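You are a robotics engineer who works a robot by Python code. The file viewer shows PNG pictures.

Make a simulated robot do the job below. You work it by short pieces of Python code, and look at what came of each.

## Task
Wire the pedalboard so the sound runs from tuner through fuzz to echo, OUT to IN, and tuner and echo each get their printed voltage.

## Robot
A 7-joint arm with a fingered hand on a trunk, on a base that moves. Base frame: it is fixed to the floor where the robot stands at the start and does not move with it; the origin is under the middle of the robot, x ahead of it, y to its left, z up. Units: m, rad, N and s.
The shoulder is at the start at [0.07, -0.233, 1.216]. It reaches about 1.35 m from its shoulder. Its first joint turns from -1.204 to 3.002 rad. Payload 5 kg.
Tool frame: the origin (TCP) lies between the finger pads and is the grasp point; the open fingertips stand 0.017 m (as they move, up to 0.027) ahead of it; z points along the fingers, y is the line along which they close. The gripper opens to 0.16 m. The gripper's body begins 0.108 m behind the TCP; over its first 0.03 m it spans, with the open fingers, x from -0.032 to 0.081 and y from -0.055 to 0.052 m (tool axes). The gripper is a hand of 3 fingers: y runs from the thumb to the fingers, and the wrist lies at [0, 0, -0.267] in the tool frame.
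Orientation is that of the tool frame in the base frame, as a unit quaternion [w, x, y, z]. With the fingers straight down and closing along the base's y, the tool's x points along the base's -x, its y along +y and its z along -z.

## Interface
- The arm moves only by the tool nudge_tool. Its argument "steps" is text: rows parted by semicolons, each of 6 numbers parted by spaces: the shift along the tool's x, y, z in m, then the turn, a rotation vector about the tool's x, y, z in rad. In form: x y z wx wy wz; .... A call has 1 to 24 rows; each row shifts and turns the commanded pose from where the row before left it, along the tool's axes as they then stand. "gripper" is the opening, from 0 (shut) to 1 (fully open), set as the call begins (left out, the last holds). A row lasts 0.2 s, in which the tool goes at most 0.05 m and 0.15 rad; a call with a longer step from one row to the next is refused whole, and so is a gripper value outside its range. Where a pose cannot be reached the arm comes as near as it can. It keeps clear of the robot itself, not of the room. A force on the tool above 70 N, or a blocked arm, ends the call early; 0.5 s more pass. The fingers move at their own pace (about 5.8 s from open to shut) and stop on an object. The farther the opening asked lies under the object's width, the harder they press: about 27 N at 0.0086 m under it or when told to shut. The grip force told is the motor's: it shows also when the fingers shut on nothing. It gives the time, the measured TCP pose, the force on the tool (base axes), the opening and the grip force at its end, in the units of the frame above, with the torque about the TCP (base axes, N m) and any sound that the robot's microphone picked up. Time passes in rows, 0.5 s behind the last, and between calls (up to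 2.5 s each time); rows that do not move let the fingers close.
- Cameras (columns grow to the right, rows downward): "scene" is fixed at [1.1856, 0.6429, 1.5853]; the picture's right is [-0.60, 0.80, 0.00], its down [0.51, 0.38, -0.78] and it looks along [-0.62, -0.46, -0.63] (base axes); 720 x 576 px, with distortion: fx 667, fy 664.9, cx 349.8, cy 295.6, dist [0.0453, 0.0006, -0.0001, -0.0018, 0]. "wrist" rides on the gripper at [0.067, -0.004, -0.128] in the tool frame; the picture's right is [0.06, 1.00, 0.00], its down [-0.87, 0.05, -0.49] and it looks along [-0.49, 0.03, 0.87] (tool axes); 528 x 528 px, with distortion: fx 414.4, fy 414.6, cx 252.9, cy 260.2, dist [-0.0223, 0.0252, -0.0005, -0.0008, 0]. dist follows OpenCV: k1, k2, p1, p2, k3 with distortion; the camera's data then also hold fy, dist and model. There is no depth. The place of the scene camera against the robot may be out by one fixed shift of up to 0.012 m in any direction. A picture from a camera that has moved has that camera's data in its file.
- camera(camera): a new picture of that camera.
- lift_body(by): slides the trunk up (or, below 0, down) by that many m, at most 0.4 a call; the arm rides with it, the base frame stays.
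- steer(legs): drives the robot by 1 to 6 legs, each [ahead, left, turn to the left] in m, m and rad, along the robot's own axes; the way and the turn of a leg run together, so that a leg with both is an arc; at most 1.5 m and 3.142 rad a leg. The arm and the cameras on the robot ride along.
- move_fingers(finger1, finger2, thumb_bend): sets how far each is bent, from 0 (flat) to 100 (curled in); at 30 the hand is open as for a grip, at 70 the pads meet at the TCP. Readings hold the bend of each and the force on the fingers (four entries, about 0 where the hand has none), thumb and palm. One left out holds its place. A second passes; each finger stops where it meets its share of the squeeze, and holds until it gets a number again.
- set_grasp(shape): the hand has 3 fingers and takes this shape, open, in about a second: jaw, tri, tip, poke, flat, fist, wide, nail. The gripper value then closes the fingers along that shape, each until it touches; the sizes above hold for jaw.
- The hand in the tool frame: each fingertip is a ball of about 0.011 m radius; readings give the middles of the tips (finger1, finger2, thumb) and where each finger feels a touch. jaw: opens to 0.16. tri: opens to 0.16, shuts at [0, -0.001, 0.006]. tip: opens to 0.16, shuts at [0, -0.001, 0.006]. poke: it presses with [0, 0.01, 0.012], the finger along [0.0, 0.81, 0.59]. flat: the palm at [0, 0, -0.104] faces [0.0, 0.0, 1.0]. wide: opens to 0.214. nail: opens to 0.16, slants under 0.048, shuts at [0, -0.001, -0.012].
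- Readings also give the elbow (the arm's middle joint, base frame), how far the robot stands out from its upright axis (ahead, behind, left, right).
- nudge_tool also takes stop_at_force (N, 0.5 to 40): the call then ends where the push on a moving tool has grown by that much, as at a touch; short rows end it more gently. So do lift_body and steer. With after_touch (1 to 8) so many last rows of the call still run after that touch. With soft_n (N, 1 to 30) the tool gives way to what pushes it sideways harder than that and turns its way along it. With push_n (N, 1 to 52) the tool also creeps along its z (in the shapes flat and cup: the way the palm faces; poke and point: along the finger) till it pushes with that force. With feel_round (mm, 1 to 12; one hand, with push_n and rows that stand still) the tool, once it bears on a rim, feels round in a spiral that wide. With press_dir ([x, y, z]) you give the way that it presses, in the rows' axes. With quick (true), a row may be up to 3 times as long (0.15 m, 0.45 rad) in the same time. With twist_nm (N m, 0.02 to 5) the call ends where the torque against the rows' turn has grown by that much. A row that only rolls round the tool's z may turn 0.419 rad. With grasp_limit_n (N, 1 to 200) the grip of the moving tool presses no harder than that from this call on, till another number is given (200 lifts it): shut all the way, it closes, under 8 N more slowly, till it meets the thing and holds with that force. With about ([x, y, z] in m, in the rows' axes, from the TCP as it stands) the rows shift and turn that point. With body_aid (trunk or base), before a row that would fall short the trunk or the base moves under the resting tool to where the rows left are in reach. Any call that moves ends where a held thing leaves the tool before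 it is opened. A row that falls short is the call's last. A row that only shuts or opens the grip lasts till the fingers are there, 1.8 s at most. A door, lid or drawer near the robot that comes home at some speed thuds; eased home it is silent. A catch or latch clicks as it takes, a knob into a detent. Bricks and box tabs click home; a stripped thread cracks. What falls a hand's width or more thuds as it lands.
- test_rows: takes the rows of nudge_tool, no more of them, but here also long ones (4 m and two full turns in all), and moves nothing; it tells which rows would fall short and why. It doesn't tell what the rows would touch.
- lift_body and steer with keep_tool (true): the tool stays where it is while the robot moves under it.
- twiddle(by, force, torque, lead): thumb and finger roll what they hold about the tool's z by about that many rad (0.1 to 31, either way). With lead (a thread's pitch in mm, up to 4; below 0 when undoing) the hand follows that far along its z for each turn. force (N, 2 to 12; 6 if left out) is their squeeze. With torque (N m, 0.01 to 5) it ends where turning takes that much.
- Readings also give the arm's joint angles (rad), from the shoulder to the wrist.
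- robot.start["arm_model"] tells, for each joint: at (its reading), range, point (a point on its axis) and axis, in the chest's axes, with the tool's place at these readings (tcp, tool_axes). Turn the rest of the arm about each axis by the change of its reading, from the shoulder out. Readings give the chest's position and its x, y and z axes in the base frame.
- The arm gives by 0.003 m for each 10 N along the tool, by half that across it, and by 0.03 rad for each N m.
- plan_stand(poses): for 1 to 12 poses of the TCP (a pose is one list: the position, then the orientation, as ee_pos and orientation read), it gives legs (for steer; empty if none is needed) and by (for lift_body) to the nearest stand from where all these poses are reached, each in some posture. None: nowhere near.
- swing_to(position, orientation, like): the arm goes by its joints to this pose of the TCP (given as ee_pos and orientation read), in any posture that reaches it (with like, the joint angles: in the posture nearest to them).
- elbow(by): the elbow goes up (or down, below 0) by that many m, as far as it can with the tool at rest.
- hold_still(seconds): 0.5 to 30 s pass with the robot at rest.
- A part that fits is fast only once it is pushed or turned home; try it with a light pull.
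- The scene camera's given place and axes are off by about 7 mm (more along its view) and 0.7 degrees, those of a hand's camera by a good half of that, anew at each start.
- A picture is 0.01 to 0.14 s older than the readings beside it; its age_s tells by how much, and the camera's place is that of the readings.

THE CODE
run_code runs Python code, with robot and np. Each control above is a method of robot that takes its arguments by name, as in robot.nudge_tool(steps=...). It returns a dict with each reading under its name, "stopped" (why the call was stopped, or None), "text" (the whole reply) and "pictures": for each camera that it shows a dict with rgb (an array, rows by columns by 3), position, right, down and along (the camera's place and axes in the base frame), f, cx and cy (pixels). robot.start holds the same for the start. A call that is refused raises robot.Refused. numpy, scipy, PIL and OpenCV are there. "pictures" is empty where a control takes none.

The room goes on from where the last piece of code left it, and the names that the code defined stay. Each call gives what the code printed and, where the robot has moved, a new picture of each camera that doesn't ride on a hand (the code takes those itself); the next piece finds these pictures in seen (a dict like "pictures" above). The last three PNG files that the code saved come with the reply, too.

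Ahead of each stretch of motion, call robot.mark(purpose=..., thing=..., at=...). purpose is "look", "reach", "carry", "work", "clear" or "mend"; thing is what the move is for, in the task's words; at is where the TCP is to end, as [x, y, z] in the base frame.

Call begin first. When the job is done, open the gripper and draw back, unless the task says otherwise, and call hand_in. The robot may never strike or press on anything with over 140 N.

Request:
begin()

```text
The code runs in /workdir/runs/start0.
time_s: 0.0
ee_pos: [0.5869, -0.3728, 1.1758]
orientation: [0.0, 0.0, 1.0, -0.001]
wrist_force: [-0.1, -0.1, -0.3]
torque: [-0.02, 0.02, 0.01]
finger_gap: 0.1601
gripper_force: 0.1
shape: jaw
bend: [30.0, 30.0, 30.0]
finger forces: [0.0, 0.0, 0.0, 0.1, 0.1, 0.0]
fingertips: [[0.0147, 0.0899, 0.007], [-0.0157, 0.0896, 0.0064], [0.0006, -0.0911, 0.0051]]
joint angles: [-0.188, 2.421, 0.445, 2.168, -1.112, 0.717, 1.061]
elbow: [0.1855, -0.5926, 1.6357]
trunk travel left (down, up): [-0.606, 0.334]
robot x, y, heading: [0.0014, 0.0013, 0.001]
stands out: [0.653, 0.279, 0.28, 0.698]
chest position: [0.0227, -0.0059, 1.2186]
chest axes: [[0.9998, 0.0001, -0.0191], [0.0, 1.0, 0.0045], [0.0191, -0.0045, 0.9998]]
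at 0 s; pictures: scene
```

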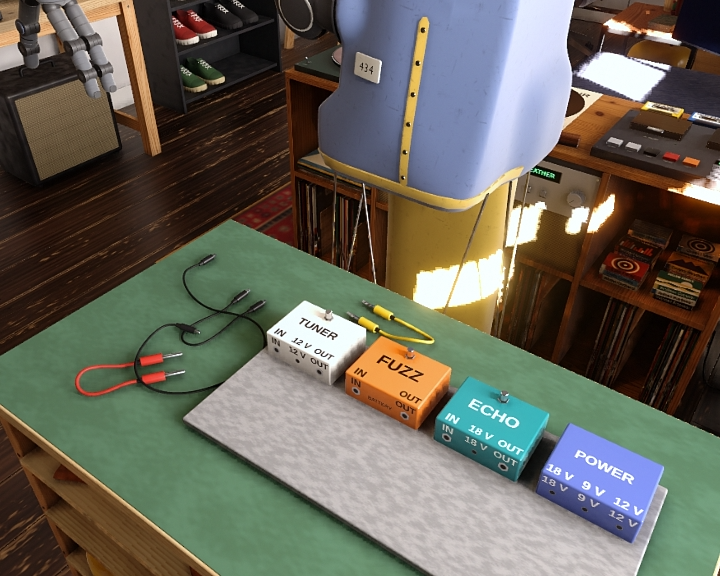

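```python
from PIL import Image
import cv2
print({k:v for k,v in robot.start.items() if k not in('pictures','text')})
s=robot.camera(camera='scene'); w=robot.camera(camera='wrist')
print(s['text']); print(w['text'])
S=s['pictures']['scene']; W=w['pictures']['wrist']
print({k:v for k,v in S.items() if k!='rgb'}); print({k:v for k,v in W.items() if k!='rgb'})
def crop(img,box,sc,name):
    im=Image.fromarray(img).crop(box); im=im.resize((int(im.width*sc),int(im.height*sc)),Image.BICUBIC); im.save(name)
crop(S['rgb'],(60,230,320,430),5,'a.png')
crop(S['rgb'],(250,280,680,560),3.2,'b.png')
Image.fromarray(W['rgb']).save('c.png')
```

```text
{'stopped': None, 'time_s': 0.0, 'ee_pos': [0.5869, -0.3728, 1.1758], 'orientation': [0.0, 0.0, 1.0, -0.001], 'wrist_force': [-0.1, -0.1, -0.3], 'torque': [-0.02, 0.02, 0.01], 'finger_gap': 0.1601, 'gripper_force': 0.1, 'shape': 'jaw', 'bend': [30.0, 30.0, 30.0], 'finger forces': [0.0, 0.0, 0.0, 0.1, 0.1, 0.0], 'fingertips': [[0.0147, 0.0899, 0.007], [-0.0157, 0.0896, 0.0064], [0.0006, -0.0911, 0.0051]], 'joint angles': [-0.188, 2.421, 0.445, 2.168, -1.112, 0.717, 1.061], 'elbow': [0.1855, -0.5926, 1.6357], 'trunk travel left (down, up)': [-0.606, 0.334], 'robot x, y, heading': [0.0014, 0.0013, 0.001], 'stands out': [0.653, 0.279, 0.28, 0.698], 'chest position': [0.0227, -0.0059, 1.2186], 'chest axes': [[0.9998, 0.0001, -0.0191], [0.0, 1.0, 0.0045], [0.0191, -0.0045, 0.9998]], 'arm_model': {'at': [-0.18815, 2.42077, 0.44488, 2.16787, -1.11195, 0.7175, 1.06046], 'range': [[-1.15192, 2.96706], [-0.40143, 2.56563], [-2.56563, 2.56563], [0.03491, 2.51327], [-1.46608, 1.46608], [-2.00713, 2.00713], [-3.00197, 3.00197]], 'point': [[0.0468, -0.1398, -0.0002], [0.0468, -0.2278, 0.0002], [0.0681, -0.3384, 0.1254], [0.1531, -0.5843, 0.4225], [0.4757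, -0.3277, 0.3155], [0.5324, -0.3587, 0.247], [0.5345, -0.3593, 0.192]], 'axis': [[-0.0001, -1.0, 0.0045], [-0.9857, 0.0008, 0.1682], [0.1263, -0.6567, 0.7435], [-0.324, 0.6811, 0.6566], [0.6316, -0.361, 0.6861], [0.4881, 0.8728, 0.01], [0.0387, -0.0102, -0.9992]], 'slides': [False, False, False, False, False, False, False], 'tcp': [0.5427, -0.3614, -0.0195], 'tool_axes': [[-0.9993, -0.0004, -0.0386], [0.0, 0.9999, -0.0102], [0.0387, -0.0102, -0.9992]]}}
taken
taken
{'position': array([1.1856, 0.6429, 1.5853]), 'right': array([-0.5969,  0.8023,  0.    ]), 'down': array([ 0.5051,  0.3758, -0.777 ]), 'along': array([-0.6234, -0.4638, -0.6295]), 'f': 667.0, 'cx': 349.8, 'cy': 295.6, 'fy': 664.9, 'dist': array([ 0.0453,  0.0006, -0.0001, -0.0018,  0.    ]), 'model': 'radial', 'age_s': 0.108}
{'position': array([ 0.5222, -0.3763,  1.3025]), 'right': array([-0.0634,  0.998 , -0.    ]), 'down': array([0.8692, 0.0552, 0.4915]), 'along': array([ 0.4905,  0.031 , -0.8709]), 'f': 414.4, 'cx': 252.9, 'cy': 260.2, 'fy': 414.6, 'dist': array([-0.0223,  0.0252, -0.0005, -0.0008,  0.    ]), 'model': 'radial', 'age_s': 0.029}
at 0 s; pictures: a.png, b.png, c.png
```

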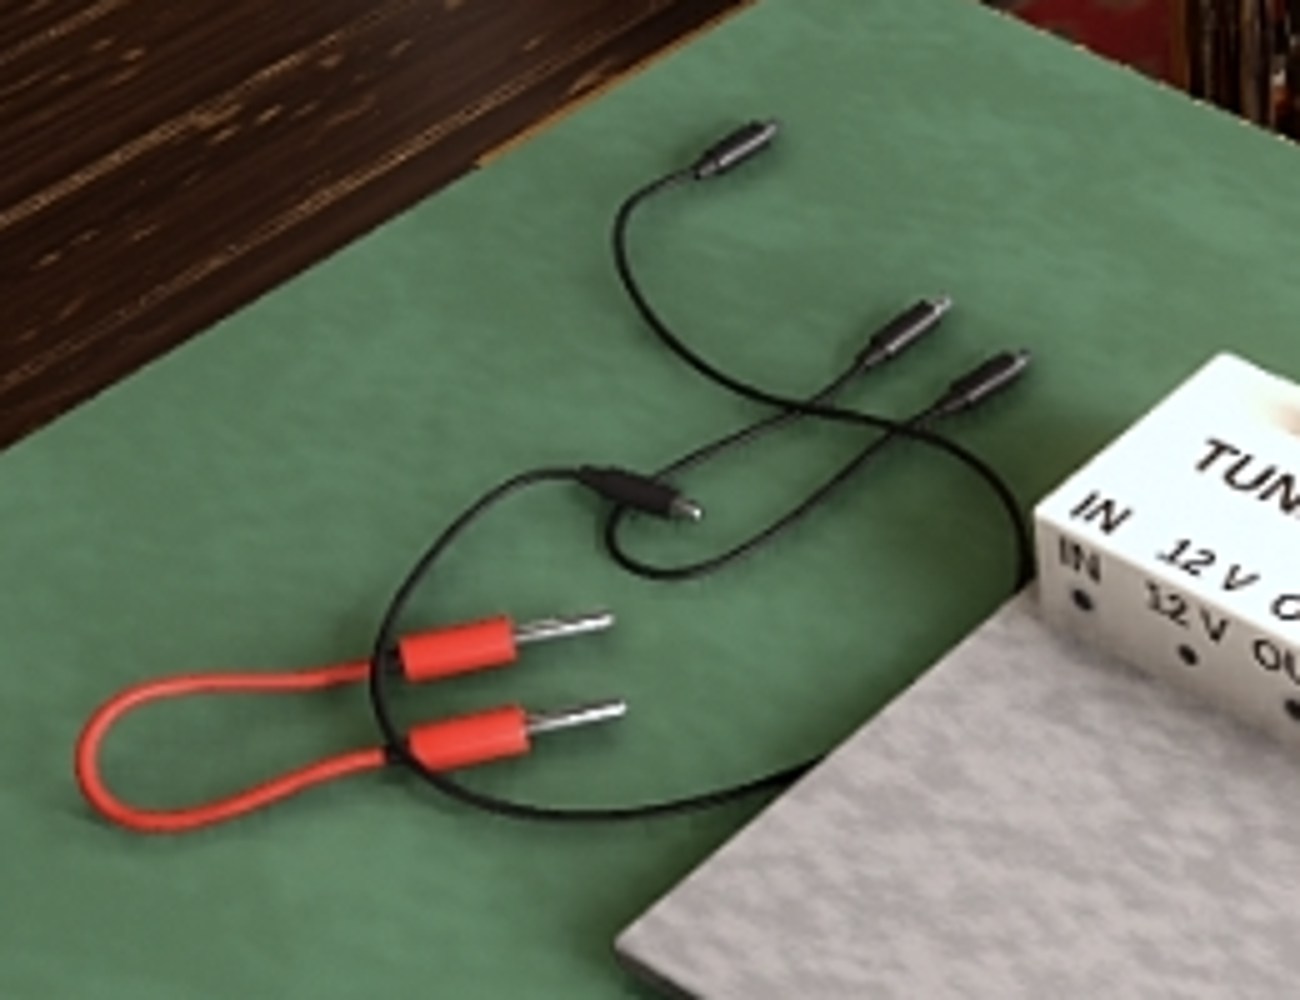

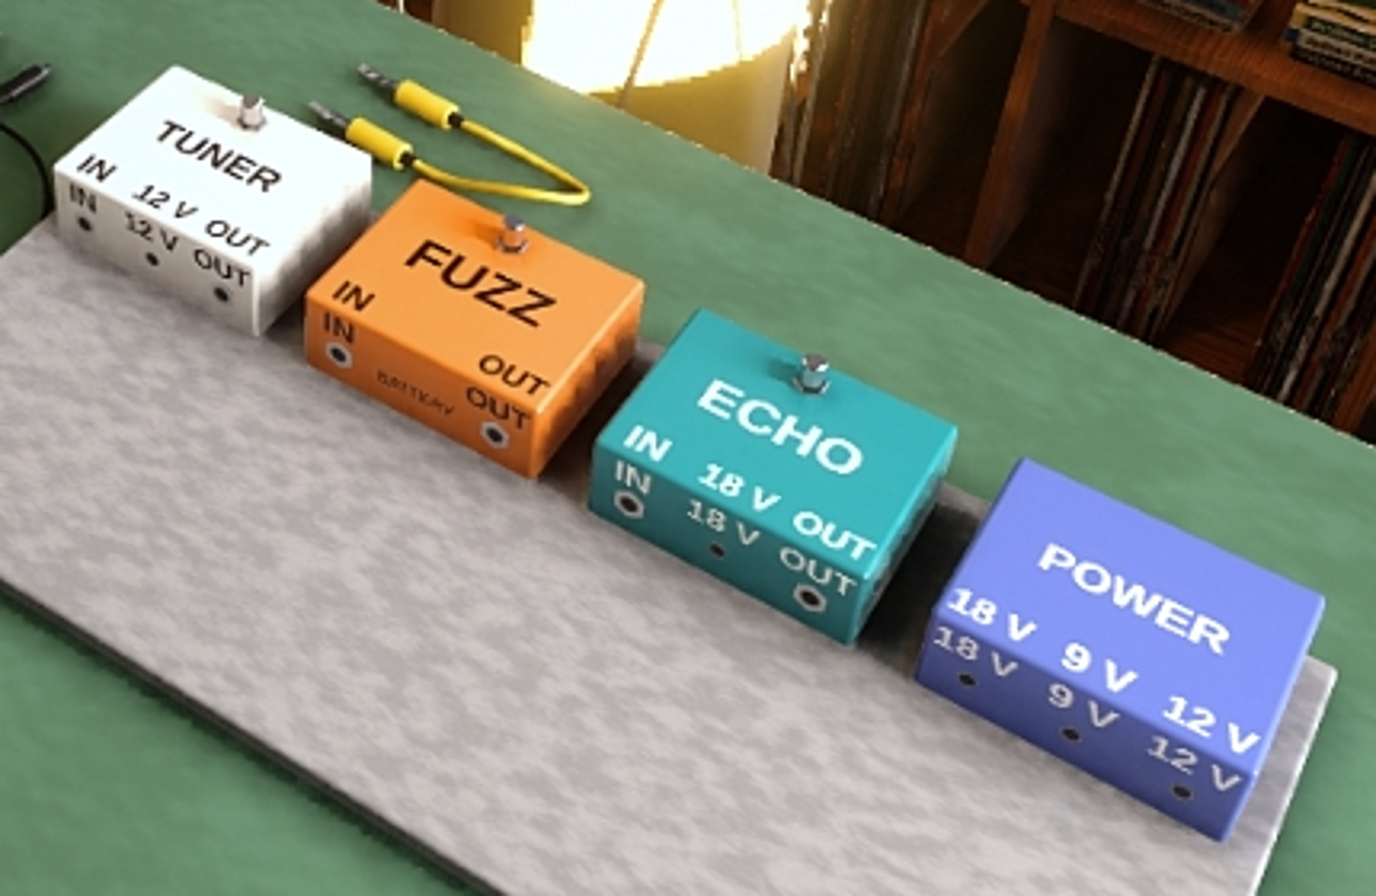

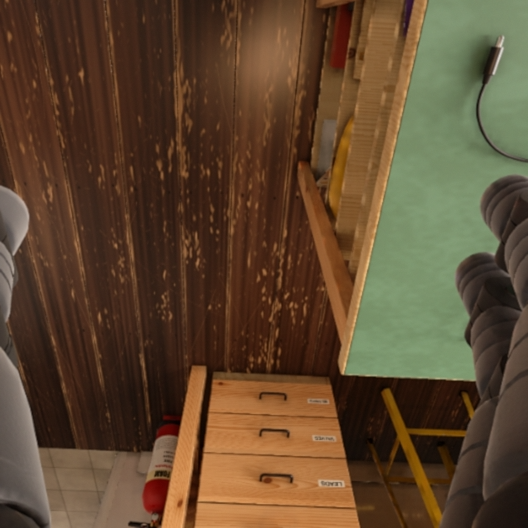

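```python
from scipy.spatial.transform import Rotation as Rot
from scipy.optimize import least_squares
np.set_printoptions(precision=4,suppress=True,linewidth=160)
def Kof(P): return np.array([[P['f'],0,P['cx']],[0,P['fy'],P['cy']],[0,0,1.]])
def Rof(P): return np.array([P['right'],P['down'],P['along']]).T
def ray(P,uv):
    n=cv2.undistortPoints(np.array([[uv]],float),Kof(P),np.array(P['dist'],float))[0,0]
    d=Rof(P)@np.array([n[0],n[1],1.]); return np.array(P['position'],float),d/np.linalg.norm(d)
def onz(P,uv,z):
    o,d=ray(P,uv); return o+d*(z-o[2])/d[2]
def proj(P,X):
    X=np.atleast_2d(np.array(X,float)); c=(X-P['position'])@Rof(P)
    p,_=cv2.projectPoints(c,np.zeros(3),np.zeros(3),Kof(P),np.array(P['dist'],float)); return p[:,0].squeeze()
def tri(obs):
    A=np.zeros((3,3));b=np.zeros(3);R=[ray(P,uv) for P,uv in obs]
    for o,d in R:
        M=np.eye(3)-np.outer(d,d);A+=M;b+=M@o
    X=np.linalg.solve(A,b)
    return X,[round(float(np.linalg.norm(np.cross(X-o,d))),4) for o,d in R]
def avg(cam,n=6):
    Ps=[robot.camera(camera=cam)['pictures'][cam] for i in range(n)]
    P=dict(Ps[-1]);P['rgb']=np.mean([p['rgb'].astype(float) for p in Ps],0).round().astype(np.uint8);return P
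from PIL import ImageDraw
def zoom(P,box,sc,name,grid=10,pts=None,gamma=1.0):
    img=P['rgb']
    if gamma!=1: img=(255*(img/255.)**gamma).astype(np.uint8)
    im=Image.fromarray(img).crop(box); im=im.resize((int(im.width*sc),int(im.height*sc)),Image.BICUBIC)
    d=ImageDraw.Draw(im)
    for u in range(int(np.ceil(box[0]/grid))*grid,box[2],grid):
        x=(u-box[0]+.5)*sc; d.line([x,0,x,8],fill=(255,255,0)); d.text((x+2,8),str(u),fill=(255,255,0))
        for v in range(int(np.ceil(box[1]/grid))*grid,box[3],grid):
            y=(v-box[1]+.5)*sc; d.point([x,y],fill=(255,0,255))
    for v in range(int(np.ceil(box[1]/grid))*grid,box[3],grid):
        y=(v-box[1]+.5)*sc; d.line([0,y,8,y],fill=(255,255,0)); d.text((10,y-5),str(v),fill=(255,255,0))
    if pts is not None:
        for u,v in np.atleast_2d(pts):
            x=(u-box[0]+.5)*sc;y=(v-box[1]+.5)*sc; d.line([x-4,y,x+4,y],fill=(0,255,255)); d.line([x,y-4,x,y+4],fill=(0,255,255))
    im.save(name)
S0=avg('scene',10);W0=avg('wrist',10)
print(tri([(S0,(214.7,255)),(W0,(501,37))]),tri([(S0,(199,264)),(W0,(486,83))]))
zoom(W0,(440,10,528,110),9,'a.png')
zoom(S0,(255,290,460,440),6.5,'b.png')
zoom(S0,(425,365,680,560),5.5,'c.png')
```

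```text
(array([ 0.5221, -0.1522,  0.8705]), [0.0076, 0.0076]) (array([ 0.5607, -0.1527,  0.8716]), [0.0072, 0.0072])
at 0 s; pictures: a.png, b.png, c.png
```

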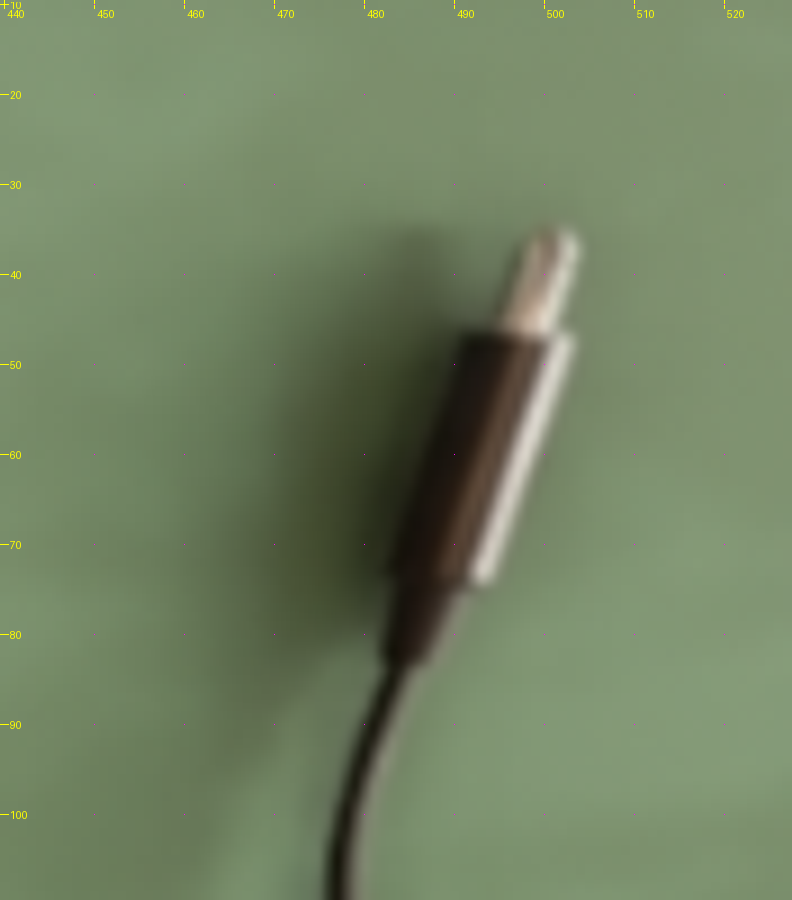

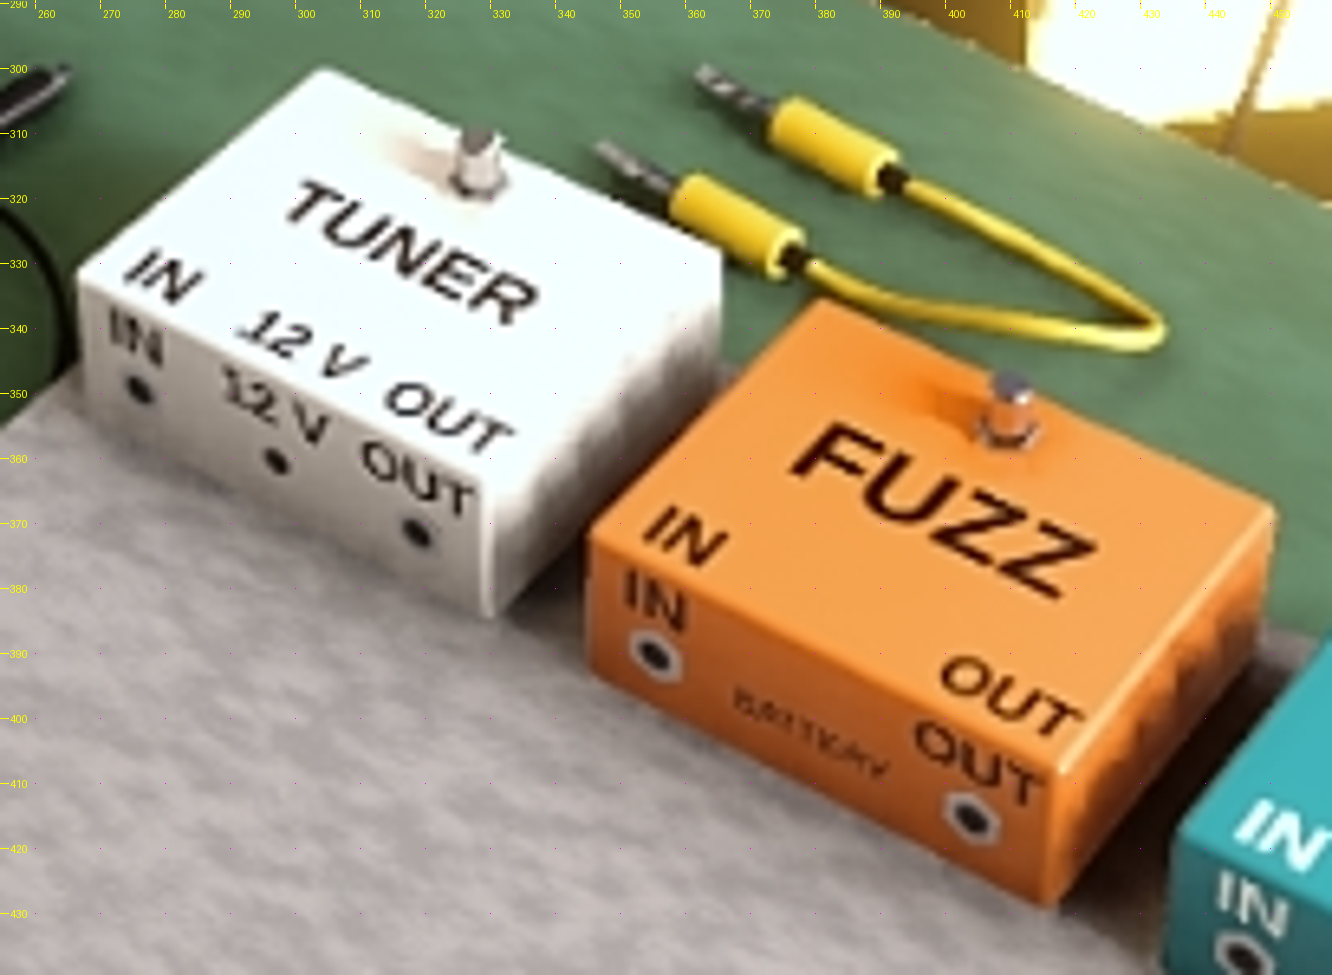

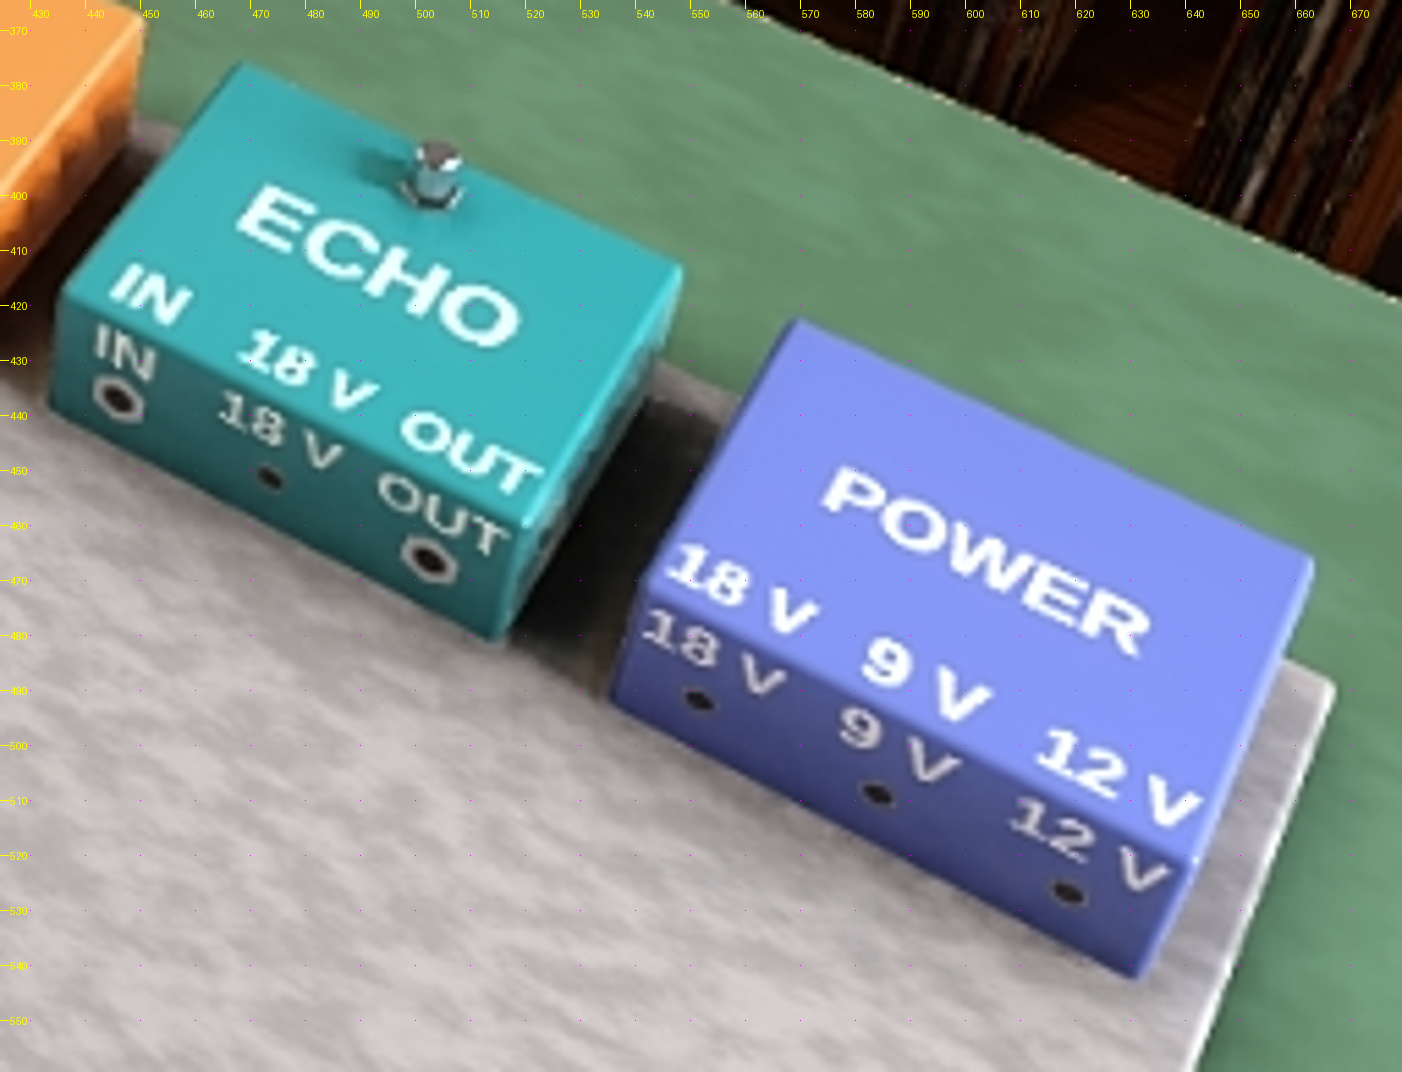

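```python
zt=0.865;zb=zt+0.012
sc_box={'tuner':dict(top=[(266.5,331),(329.5,364.5),(365.5,328.5),(304.5,299.5)],bot=[(267.5,351.5),(330,384.5)]),
'fuzz':dict(top=[(345,371.5),(417.5,408.5),(451,368),(381,335)],bot=[(345,392),(416,429.5)]),
'echo':dict(top=[(435.5,417),(520,460.5),(548.8,413),(468,375.5)],bot=[(433,438.5),(515.5,481.5)]),
'power':dict(top=[(541.5,470.5),(641.5,521.5),(663.5,466),(569,422)],bot=[(535.5,492.5),(632,542.8)])}
for k,v in sc_box.items():
    b=[onz(S0,p,zb) for p in v['bot']]
    h=least_squares(lambda h:np.concatenate([(onz(S0,v['top'][i],zb+h[0])-b[i])[:2] for i in (0,1)]),[.04]).x[0]
    print(k,h,b,[onz(S0,p,zb+h) for p in v['top']])
pl={'L1':[(214.7,255),(199,264)],'L2':[(199,332.5),(176,324.5)],'S1':[(249.5,289.5),(232,302)],'S2':[(265,301),(248,311)],'R1':[(182,353.5),(140,361)],'R2':[(185,371),(142,379)],'Y1':[(362,300.5),(390.5,316.5)],'Y2':[(346.5,312),(375.5,328.5)]}
for k,v in pl.items():
    a,b=[onz(S0,p,zt+.006) for p in v];print(k,a,b,np.linalg.norm(a-b),np.degrees(np.arctan2(*(a-b)[1::-1])))
print('board',[onz(S0,p,zb) for p in [(183,418.5),(667,489),(266,347),(420,570)]])
print('table',[onz(S0,p,zt) for p in [(232,219),(0,356),(0,405),(190,575),(719,428)]])
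Lc=[(199,264),(187,269),(183.5,277),(187,289),(200,302),(220,311),(240,315),(256,322),(264,334),(264.5,346),(250,368),(224,382),(200,390),(175,393),(152,389),(138,378),(135,364),(139,350),(152,334),(165,325),(176,324.5)]
Sc=[(232,302),(220,311),(192,325),(183,333),(183,341),(193,345),(207,341),(225,327),(248,311)]
Rc=[(140,361),(125,365),(100,365.5),(84,370),(77,381),(80,391),(91,395),(108,391),(125,383),(142,379)]
Yc=[(390.5,316.5),(412,327),(432,338),(431,342),(412,340),(392,336),(375.5,328.5)]
for c in (Lc,Sc,Rc,Yc):
    X=np.array([onz(S0,p,zt+.003) for p in c]);print(np.linalg.norm(np.diff(X,axis=0),axis=1).sum());print(X[:,:2].T)
# top-down view
def ortho(P,z,xr,yr,res,name=None):
    xs=np.arange(xr[0],xr[1],res);ys=np.arange(yr[0],yr[1],res)
    X,Y=np.meshgrid(xs,ys,indexing='ij');uv=proj(P,np.c_[X.ravel(),Y.ravel(),np.full(X.size,z)]).reshape(*X.shape,2).astype(np.float32)
    im=Image.fromarray(cv2.remap(P['rgb'],uv[...,0],uv[...,1],cv2.INTER_CUBIC));d=ImageDraw.Draw(im)
    g=0.05 if res>0.0003 else 0.01
    for x in np.arange(np.ceil(xr[0]/g)*g,xr[1],g):
        d.text((0,(x-xr[0])/res-5),'%.2f'%x,fill=(255,255,0))
        for y in np.arange(np.ceil(yr[0]/g)*g,yr[1],g):
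            a,b=(y-yr[0])/res,(x-xr[0])/res; d.ellipse([a-1,b-1,a+1,b+1],fill=(255,0,255))
    for y in np.arange(np.ceil(yr[0]/g)*g,yr[1],g): d.text(((y-yr[0])/res-10,0),'%.2f'%y,fill=(255,255,0))
    if name: im.save(name)
    return im
ortho(S0,zt+.004,(0.3,1.0),(-0.3,0.7),0.0007,'a.png');
```

```text
tuner 0.04141092975551273 [array([0.6682, 0.1015, 0.877 ]), array([0.6657, 0.2204, 0.877 ])] [array([0.6665, 0.1022, 0.9184]), array([0.6662, 0.2209, 0.9184]), array([0.5741, 0.2173, 0.9184]), array([0.5756, 0.1001, 0.9184])]
fuzz 0.041883561793949926 [array([0.6645, 0.2467, 0.877 ]), array([0.6618, 0.3646, 0.877 ])] [array([0.6645, 0.247 , 0.9189]), array([0.6618, 0.3639, 0.9189]), array([0.5706, 0.3617, 0.9189]), array([0.5726, 0.2444, 0.9189])]
echo 0.0424779672942061 [array([0.6612, 0.3909, 0.877 ]), array([0.6574, 0.5082, 0.877 ])] [array([0.6607, 0.3905, 0.9195]), array([0.6583, 0.5074, 0.9195]), array([0.5668, 0.5045, 0.9195]), array([0.5698, 0.388 , 0.9195])]
power 0.04322604639605494 [array([0.6573, 0.5348, 0.877 ]), array([0.6532, 0.6506, 0.877 ])] [array([0.6569, 0.5343, 0.9202]), array([0.6537, 0.65  , 0.9202]), array([0.5633, 0.647 , 0.9202]), array([0.5662, 0.5313, 0.9202])]
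L1 [ 0.5309 -0.153   0.871 ] [ 0.5675 -0.1553  0.871 ] 0.03671172235012471 176.332063487474
L2 [ 0.6959 -0.0196  0.871 ] [ 0.7044 -0.0633  0.871 ] 0.04451987710210785 101.00802219815418
S1 [ 0.5677 -0.0316  0.871 ] [ 0.6099 -0.0317  0.871 ] 0.042244777109584186 179.8227466940244
S2 [0.575  0.0108 0.871 ] [0.6111 0.006  0.871 ] 0.03640302767392375 172.34266647531544
R1 [ 0.7447 -0.005   0.871 ] [ 0.7933 -0.0433  0.871 ] 0.061827967042979916 141.7032974563856
R2 [0.7678 0.0268 0.871 ] [ 0.8161 -0.0113  0.871 ] 0.0615387876574616 141.81564758388888
Y1 [0.4765 0.141  0.871 ] [0.4822 0.2027 0.871 ] 0.06194448332916338 -95.26850657194169
Y2 [0.5161 0.138  0.871 ] [0.5211 0.1999 0.871 ] 0.062054861351585076 -94.59840933887473
board [array([0.8352, 0.098 , 0.877 ]), array([0.5552, 0.6609, 0.877 ]), array([0.6621, 0.0929, 0.877 ]), array([0.8276, 0.4741, 0.877 ])]
table [array([ 0.4171, -0.2214,  0.865 ]), array([ 0.9076, -0.2273,  0.865 ]), array([ 0.963, -0.136,  0.865]), array([0.9797, 0.2667, 0.865 ]), array([0.4024, 0.6878, 0.865 ])]
0.6846284360127682
[[ 0.5649  0.5883  0.6082  0.6281  0.6395  0.6362  0.6239  0.6212  0.635   0.6552  0.7039  0.7477  0.7796  0.8049  0.8192  0.8167  0.8003  0.7767  0.7405
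   0.7137  0.7024]
 [-0.1587 -0.1646 -0.1518 -0.1214 -0.0775 -0.0338 -0.0002  0.0329  0.063   0.0825  0.0976  0.087   0.0705  0.046   0.0134 -0.0203 -0.0471 -0.0666 -0.0793
  -0.0795 -0.0663]]
0.2561789793995134
[[ 0.6075  0.6362  0.688   0.7098  0.7226  0.7197  0.7003  0.6599  0.6086]
 [-0.0345 -0.0338 -0.0448 -0.0419 -0.0278 -0.0084  0.0023  0.0013  0.0033]]
0.21880403815581959
[[ 0.7916  0.8105  0.8332  0.853   0.8729  0.8825  0.8781  0.859   0.8344  0.8146]
 [-0.0462 -0.0574 -0.0864 -0.0975 -0.0866 -0.0663 -0.0472 -0.0342 -0.0274 -0.014 ]]
0.18530219645409823
[[0.4792 0.4801 0.4834 0.4923 0.5062 0.5173 0.5183]
 [0.2008 0.2432 0.2827 0.2863 0.2598 0.2293 0.198 ]]
at 0 s; pictures: a.png
```

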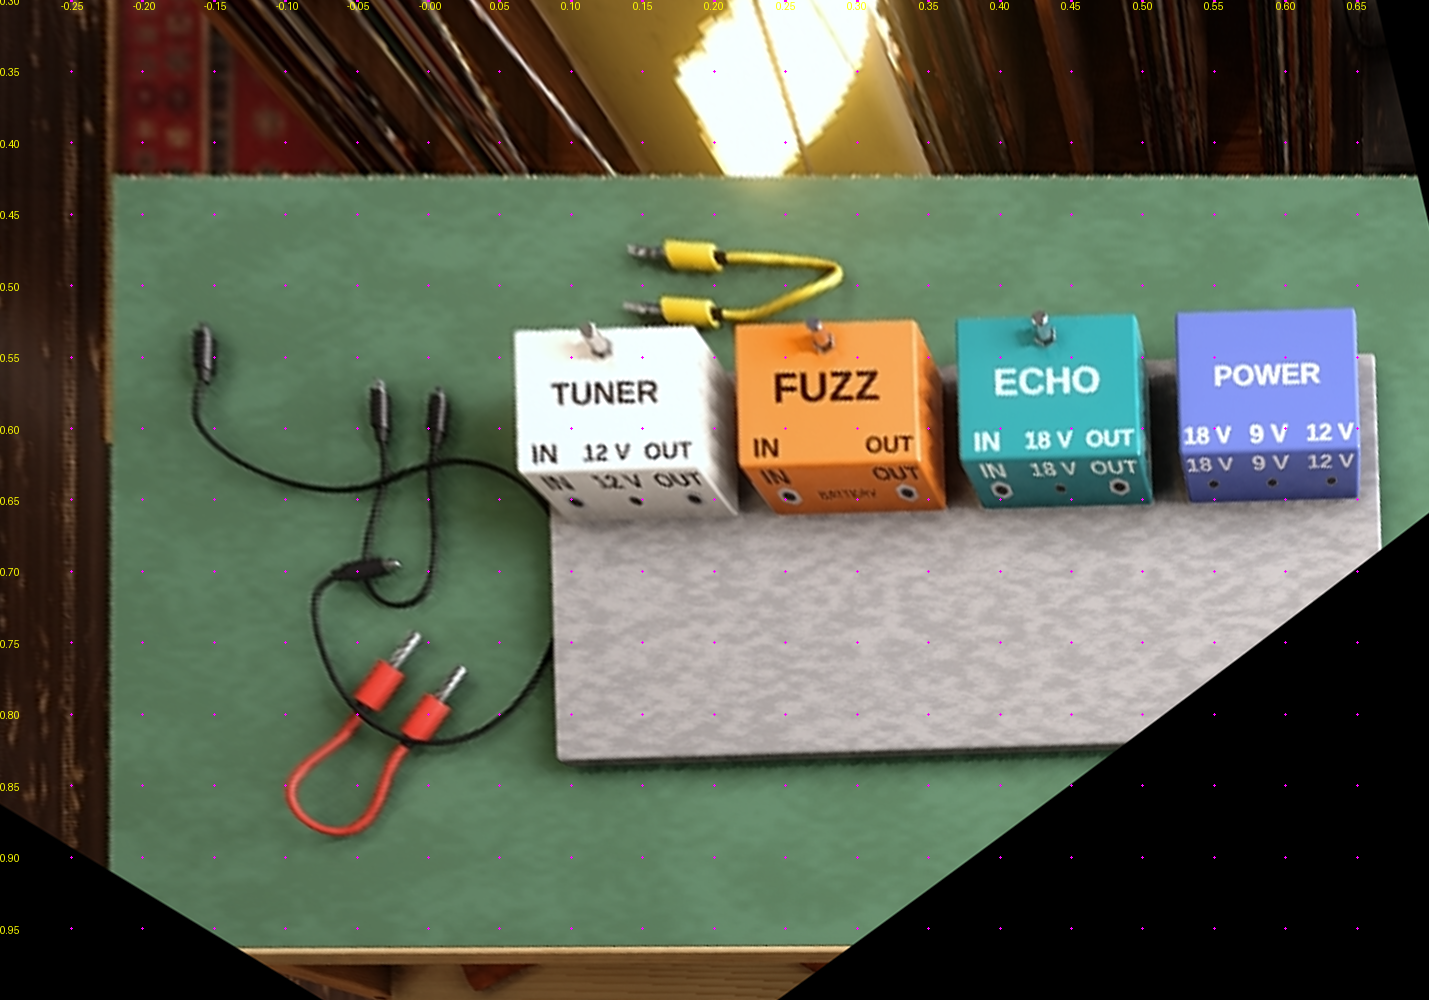

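```python
zoom(S0,(0,0,140,120),8,'a.png',grid=20,gamma=.8)
zoom(W0,(400,150,528,450),4,'b.png',grid=20,gamma=.6)
AM=robot.start['arm_model']
def fk(q,chest=None,ax=None):
    R=np.eye(3);t=np.zeros(3);pts=[]
    for i in range(7):
        a=np.array(AM['axis'][i]);a/=np.linalg.norm(a);p=np.array(AM['point'][i]);pts.append(R@p+t)
        Ri=Rot.from_rotvec(a*(q[i]-AM['at'][i])).as_matrix()
        t=R@(p-Ri@p)+t;R=R@Ri
    C=np.array(robot.start['chest axes']).T if ax is None else np.array(ax).T
    c=np.array(robot.start['chest position'] if chest is None else chest)
    return C@(R@np.array(AM['tcp'])+t)+c, C@R@np.array(AM['tool_axes']).T,[C@p+c for p in pts]
print(fk(robot.start['joint angles']))
def Rq(q): return Rot.from_quat([q[1],q[2],q[3],q[0]]).as_matrix()
def qR(R): q=Rot.from_matrix(R).as_quat(); return [float(q[3]),float(q[0]),float(q[1]),float(q[2])]
def Rpsi(psi,pitch=0,roll=0):
    # psi: heading (deg) of tool -x; pitch>0 leans the fingers toward that heading
    a=np.radians(psi);x=-np.array([np.cos(a),np.sin(a),0]);z=np.array([0,0,-1.]);R=np.array([x,np.cross(z,x),z]).T
    return R@Rot.from_rotvec([0,-np.radians(pitch),0]).as_matrix()@Rot.from_rotvec([np.radians(roll),0,0]).as_matrix()
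print(Rpsi(180,20))
poses=[([.48,.19,.875],265),([.69,.2,.89],178),([.68,.63,.89],178),([.55,-.155,.875],177),([.79,-.04,.875],142),([.70,-.05,.875],101),([.8,.6,.89],178)]
for sub in (poses,poses[:2]):
    print(robot.plan_stand(poses=[list(p)+qR(Rpsi(a)) for p,a in sub])['text'])
print([m for m in dir(robot) if not m.startswith('_')])
```

```text
(array([ 0.565 , -0.3672,  1.1872]), array([[-0.9998,  0.0002,  0.0202],
       [ 0.    ,  0.9999, -0.0062],
       [-0.0201, -0.0062, -0.9998]]), [array([ 0.0695, -0.1457,  1.2169]), array([ 0.0695, -0.2337,  1.2169]), array([ 0.0932, -0.3448,  1.3412]), array([ 0.1838, -0.592 ,  1.6356]), array([ 0.5042, -0.3348,  1.5236]), array([ 0.5596, -0.3655,  1.4539]), array([ 0.5607, -0.3659,  1.3988])])
[[ 0.9397 -0.     -0.342 ]
 [-0.     -1.      0.    ]
 [-0.342   0.     -0.9397]]
legs: [[0.0, 0.375, 0.0]]
by: 0.0
legs: []
by: -0.1
['Refused', 'start']
at 0 s; pictures: scene, a.png, b.png
```

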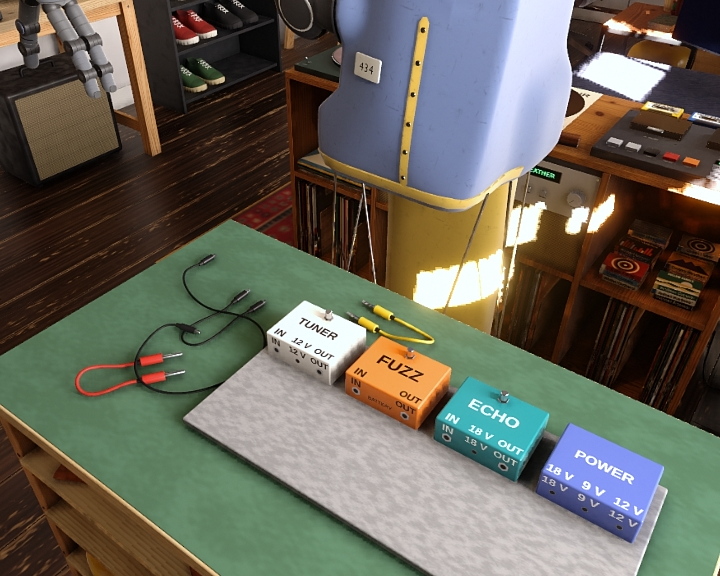

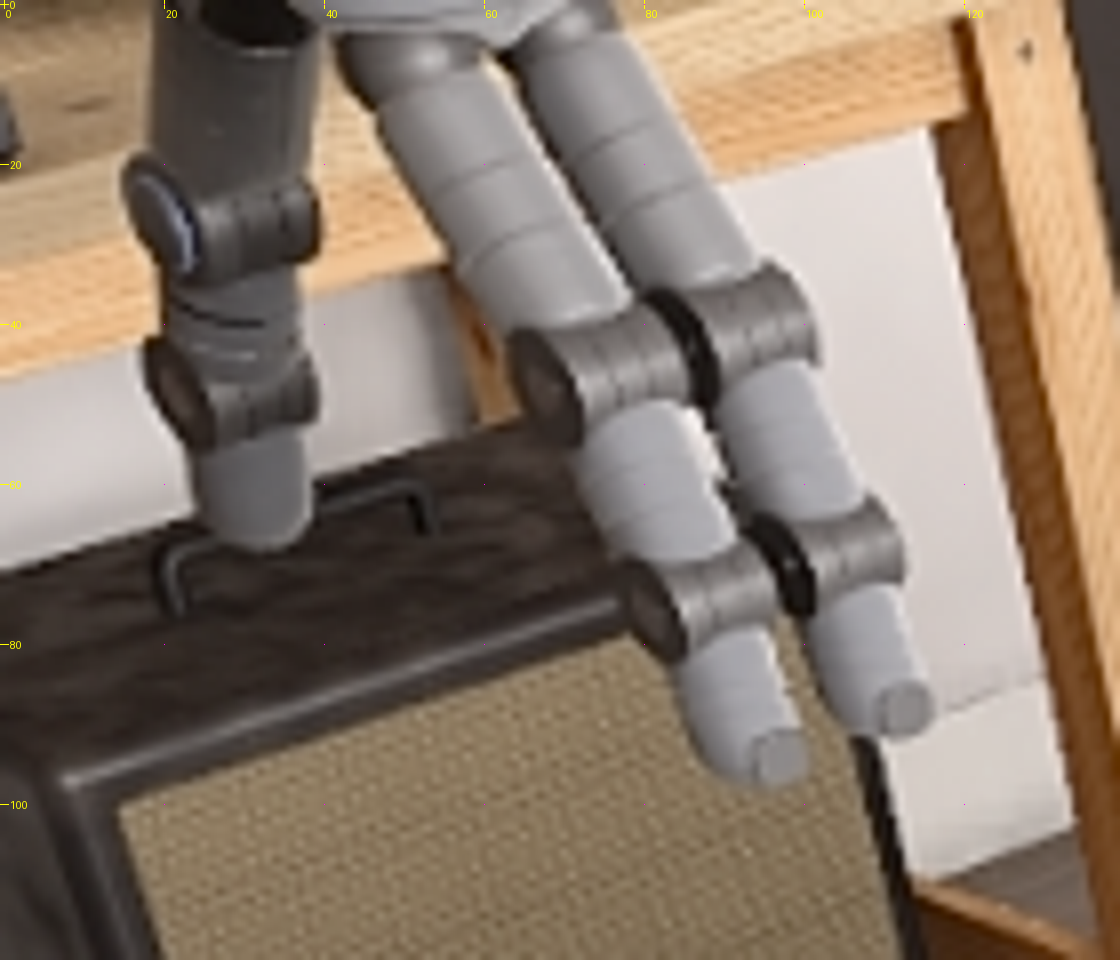

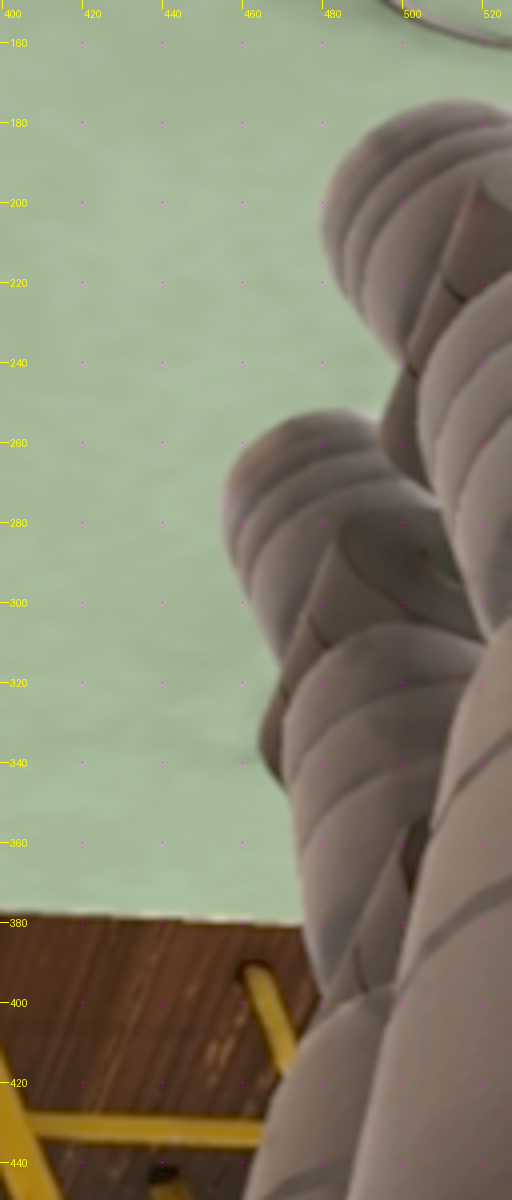

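```python
last=dict(robot.start)
cmd=[np.array(last['ee_pos']),Rq(last['orientation'])]
def rows_from(poses,start=None):
    p,R=cmd if start is None else start;out=[]
    for p2,R2 in poses:
        out.append(np.r_[R.T@(np.array(p2)-p),Rot.from_matrix(R.T@R2).as_rotvec()]);p,R=np.array(p2),R2
    return out
def txt(rows): return '; '.join(' '.join('%.6f'%v for v in r) for r in rows)
route=[([.62,-.1,1.1],90),([.7,.2,1.05],180),([.48,.19,1.0],265),([.48,.19,.88],265),([.48,.19,1.05],265),([.72,.35,1.05],178),([.69,.35,.9],178),([.69,.35,1.0],178),([.55,-.155,1.0],177),([.55,-.155,.88],177),([.7,.16,1.0],178),([.70,-.05,.88],101),([.85,.3,1.0],140),([.8,.63,.95],178),([.68,.63,.9],178),([.79,-.04,.88],142)]
for dy in (0.2,0.3,0.375,0.45):
  for dz in (0,-.15):
    ps=[(np.array(p)-[0,dy*(i>0),dz],Rpsi(a)) for i,(p,a) in enumerate(route)]
    print(dy,dz,robot.test_rows(steps=txt(rows_from(ps)))['text'])
```

```text
Traceback (most recent call last):
  File "code5", line 14, in <module>
    print(dy,dz,robot.test_rows(steps=txt(rows_from(ps)))['text'])
                ~~~~~~~~~~~~~~~^^^^^^^^^^^^^^^^^^^^^^^^^^
Refused: row 16 goes too far
at 0 s; pictures: scene
```

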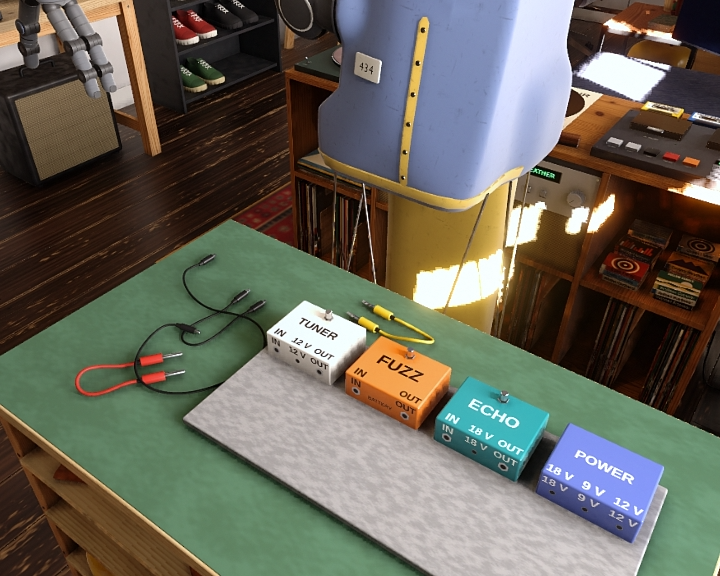

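```python
rA=route[:7]
rB=route[:2]+route[8:15]
for dy in (0.0,0.2,0.3,0.375,0.45):
  for dz in (0,-.15):
   for nm,r in (('A',rA),('B',rB)):
    ps=[(np.array(p)-[0,dy*(i>0),dz],Rpsi(a)) for i,(p,a) in enumerate(r)]
    print(dy,dz,nm,robot.test_rows(steps=txt(rows_from(ps)))['text'])
```

```text
0.312 m and 1.553 rad; another posture of the arm reaches the last pose; with body_aid the robot looks for a place from which the rows are in reach)
fingertips at the last pose, as now bent (base frame): [[0.702, 0.261, 0.892], [0.672, 0.262, 0.892], [0.693, 0.444, 0.894]]
0.0 0 B would fall short: row 2, 3, 5, 6, 7, 8, 9 (row 2: joint 2, 5 at its end (1 is at the shoulder); short by 0.312 m and 1.553 rad; no clear posture reaches the last pose from here; it does with the base 0.0 m ahead and 0.3 to the left; with body_aid the robot looks for a place from which the rows are in reach)
fingertips at the last pose, as now bent (base frame): [[0.692, 0.541, 0.892], [0.662, 0.542, 0.892], [0.683, 0.723, 0.894]]
0.0 -0.15 A would fall short: row 1, 2, 3, 4, 5, 6, 7 (row 1: joint 2, 5 at its end (1 is at the shoulder); short by 0.033 m and 0.175 rad; another posture of the arm reaches the last pose; with body_aid the robot looks for a place from which the rows are in reach)
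fingertips at the last pose, as now bent (base frame): [[0.701, 0.261, 1.042], [0.671, 0.262, 1.042], [0.693, 0.444, 1.044]]
0.0 -0.15 B would fall short: row 1, 2, 3, 5, 6, 7, 8, 9 (row 1: joint 2, 5 at its end (1 is at the shoulder); short by 0.033 m and 0.175 rad; no clear posture reaches the last pose from here; it does with the base 0.0 m ahead and 0.3 to the left; with body_aid the robot looks for a place from which the rows are in reach)
fingertips at the last pose, as now bent (base frame): [[0.691, 0.541, 1.042], [0.661, 0.542, 1.042], [0.683, 0.723, 1.044]]
0.2 0 A would fall short: row 2, 3, 4, 5, 6, 7 (row 2: joint 2, 5 at its end (1 is at the shoulder); short by 0.131 m and 1.484 rad; another posture of the arm reaches the last pose; with body_aid the robot looks for a place from which the rows are in reach)
fingertips at the last pose, as now bent (base frame): [[0.702, 0.061, 0.892], [0.672, 0.062, 0.892], [0.693, 0.244, 0.894]]
0.2 0 B would fall short: row 2, 3, 5, 6, 7, 8, 9 (row 2: joint 2, 5 at its end (1 is at the shoulder); short by 0.131 m and 1.484 rad; no clear posture reaches the last pose from here; it does with the base 0.071 m ahead and 0.071 to the left; it does with the tool turned by [0.262, -0.017, 0.0] rad about the base axes; with body_aid the robot looks for a place from which the rows are in reach)
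fingertips at the last pose, as now bent (base frame): [[0.692, 0.341, 0.892], [0.662, 0.342, 0.892], [0.683, 0.523, 0.894]]
0.2 -0.15 A would fall short: row 1, 2, 3, 4, 5, 6, 7 (row 1: joint 2, 5 at its end (1 is at the shoulder); short by 0.033 m and 0.175 rad; another posture of the arm reaches the last pose; with body_aid the robot looks for a place from which the rows are in reach)
fingertips at the last pose, as now bent (base frame): [[0.701, 0.061, 1.042], [0.671, 0.062, 1.042], [0.693, 0.244, 1.044]]
0.2 -0.15 B would fall short: row 1, 2, 3, 5, 6, 7, 8, 9 (row 1: joint 2, 5 at its end (1 is at the shoulder); short by 0.033 m and 0.175 rad; no clear posture reaches the last pose from here; it does with the base 0.071 m ahead and 0.071 to the left; it does with the tool turned by [0.262, -0.017, 0.0] rad about the base axes; with body_aid the robot looks for a place from which the rows are in reach)
fingertips at the last pose, as now bent (base frame): [[0.691, 0.341, 1.042], [0.661, 0.342, 1.042], [0.683, 0.523, 1.044]]
0.3 0 A would fall short: row 2, 3, 4, 6, 7 (row 2: joint 2, 5 at its end (1 is at the shoulder); short by 0.063 m and 1.047 rad; another posture of the arm reaches the last pose; with body_aid the robot looks for a place from which the rows are in reach)
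fingertips at the last pose, as now bent (base frame): [[0.702, -0.039, 0.892], [0.672, -0.038, 0.892], [0.693, 0.144, 0.894]]
0.3 0 B would fall short: row 2, 7, 8, 9 (row 2: joint 2, 5 at its end (1 is at the shoulder); short by 0.063 m and 1.047 rad; another posture of the arm reaches the last pose; with body_aid the robot looks for a place from which the rows are in reach)
fingertips at the last pose, as now bent (base frame): [[0.692, 0.241, 0.892], [0.662, 0.242, 0.892], [0.683, 0.423, 0.894]]
0.3 -0.15 A would fall short: row 1, 2, 3, 6, 7 (row 1: joint 2, 5 at its end (1 is at the shoulder); short by 0.033 m and 0.175 rad; another posture of the arm reaches the last pose; with body_aid the robot looks for a place from which the rows are in reach)
fingertips at the last pose, as now bent (base frame): [[0.701, -0.039, 1.042], [0.671, -0.038, 1.042], [0.693, 0.144, 1.044]]
0.3 -0.15 B would fall short: row 1, 2, 3, 5, 7, 8, 9 (row 1: joint 2, 5 at its end (1 is at the shoulder); short by 0.033 m and 0.175 rad; another posture of the arm reaches the last pose; with body_aid the robot looks for a place from which the rows are in reach)
fingertips at the last pose, as now bent (base frame): [[0.691, 0.241, 1.042], [0.661, 0.242, 1.042], [0.683, 0.423, 1.044]]
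0.375 0 A would fall short: row 6, 7 (row 6: joint 2, 5 at its end (1 is at the shoulder); short by 0.121 m and 0.646 rad; another posture of the arm reaches the last pose; with body_aid the robot looks for a place from which the rows are in reach)
fingertips at the last pose, as now bent (base frame): [[0.702, -0.114, 0.893], [0.672, -0.113, 0.892], [0.693, 0.069, 0.894]]
0.375 0 B would fall short: row 7, 8, 9 (row 7: joint 1, 2 at its end (1 is at the shoulder); short by 0.131 m and 0.227 rad; another posture of the arm reaches the last pose; with body_aid the robot looks for a place from which the rows are in reach)
fingertips at the last pose, as now bent (base frame): [[0.692, 0.166, 0.892], [0.662, 0.167, 0.892], [0.683, 0.348, 0.894]]
0.375 -0.15 A would fall short: row 1, 2, 5, 6, 7 (row 1: joint 2, 5 at its end (1 is at the shoulder); short by 0.033 m and 0.175 rad; another posture of the arm reaches the last pose; with body_aid the robot looks for a place from which the rows are in reach)
fingertips at the last pose, as now bent (base frame): [[0.701, -0.114, 1.043], [0.671, -0.113, 1.042], [0.693, 0.069, 1.044]]
0.375 -0.15 B would fall short: row 1, 2, 7, 8, 9 (row 1: joint 2, 5 at its end (1 is at the shoulder); short by 0.033 m and 0.175 rad; another posture of the arm reaches the last pose; with body_aid the robot looks for a place from which the rows are in reach)
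fingertips at the last pose, as now bent (base frame): [[0.691, 0.166, 1.042], [0.661, 0.167, 1.042], [0.683, 0.348, 1.044]]
0.45 0 A would fall short: row 3, 4, 5, 6, 7 (row 3: joint 2, 4, 7 at its end (1 is at the shoulder); short by 0.014 m and 0.105 rad; another posture of the arm reaches the last pose; with body_aid the robot looks for a place from which the rows are in reach)
fingertips at the last pose, as now bent (base frame): [[0.702, -0.189, 0.893], [0.672, -0.188, 0.893], [0.693, -0.006, 0.894]]
0.45 0 B would fall short: row 7, 8, 9 (row 7: joint 1, 2 at its end (1 is at the shoulder); short by 0.065 m and 0.105 rad; another posture of the arm reaches the last pose; with body_aid the robot looks for a place from which the rows are in reach)
fingertips at the last pose, as now bent (base frame): [[0.692, 0.091, 0.892], [0.662, 0.092, 0.892], [0.683, 0.273, 0.894]]
0.45 -0.15 A would fall short: row 1, 2, 3, 4, 5, 6, 7 (row 1: joint 2, 5 at its end (1 is at the shoulder); short by 0.033 m and 0.175 rad; another posture of the arm reaches the last pose; with body_aid the robot looks for a place from which the rows are in reach)
fingertips at the last pose, as now bent (base frame): [[0.702, -0.189, 1.043], [0.672, -0.188, 1.043], [0.693, -0.006, 1.044]]
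0.45 -0.15 B would fall short: row 1, 2, 7, 8, 9 (row 1: joint 2, 5 at its end (1 is at the shoulder); short by 0.033 m and 0.175 rad; another posture of the arm reaches the last pose; with body_aid the robot looks for a place from which the rows are in reach)
fingertips at the last pose, as now bent (base frame): [[0.691, 0.091, 1.042], [0.661, 0.092, 1.042], [0.683, 0.273, 1.044]]
at 0 s; pictures: scene
```

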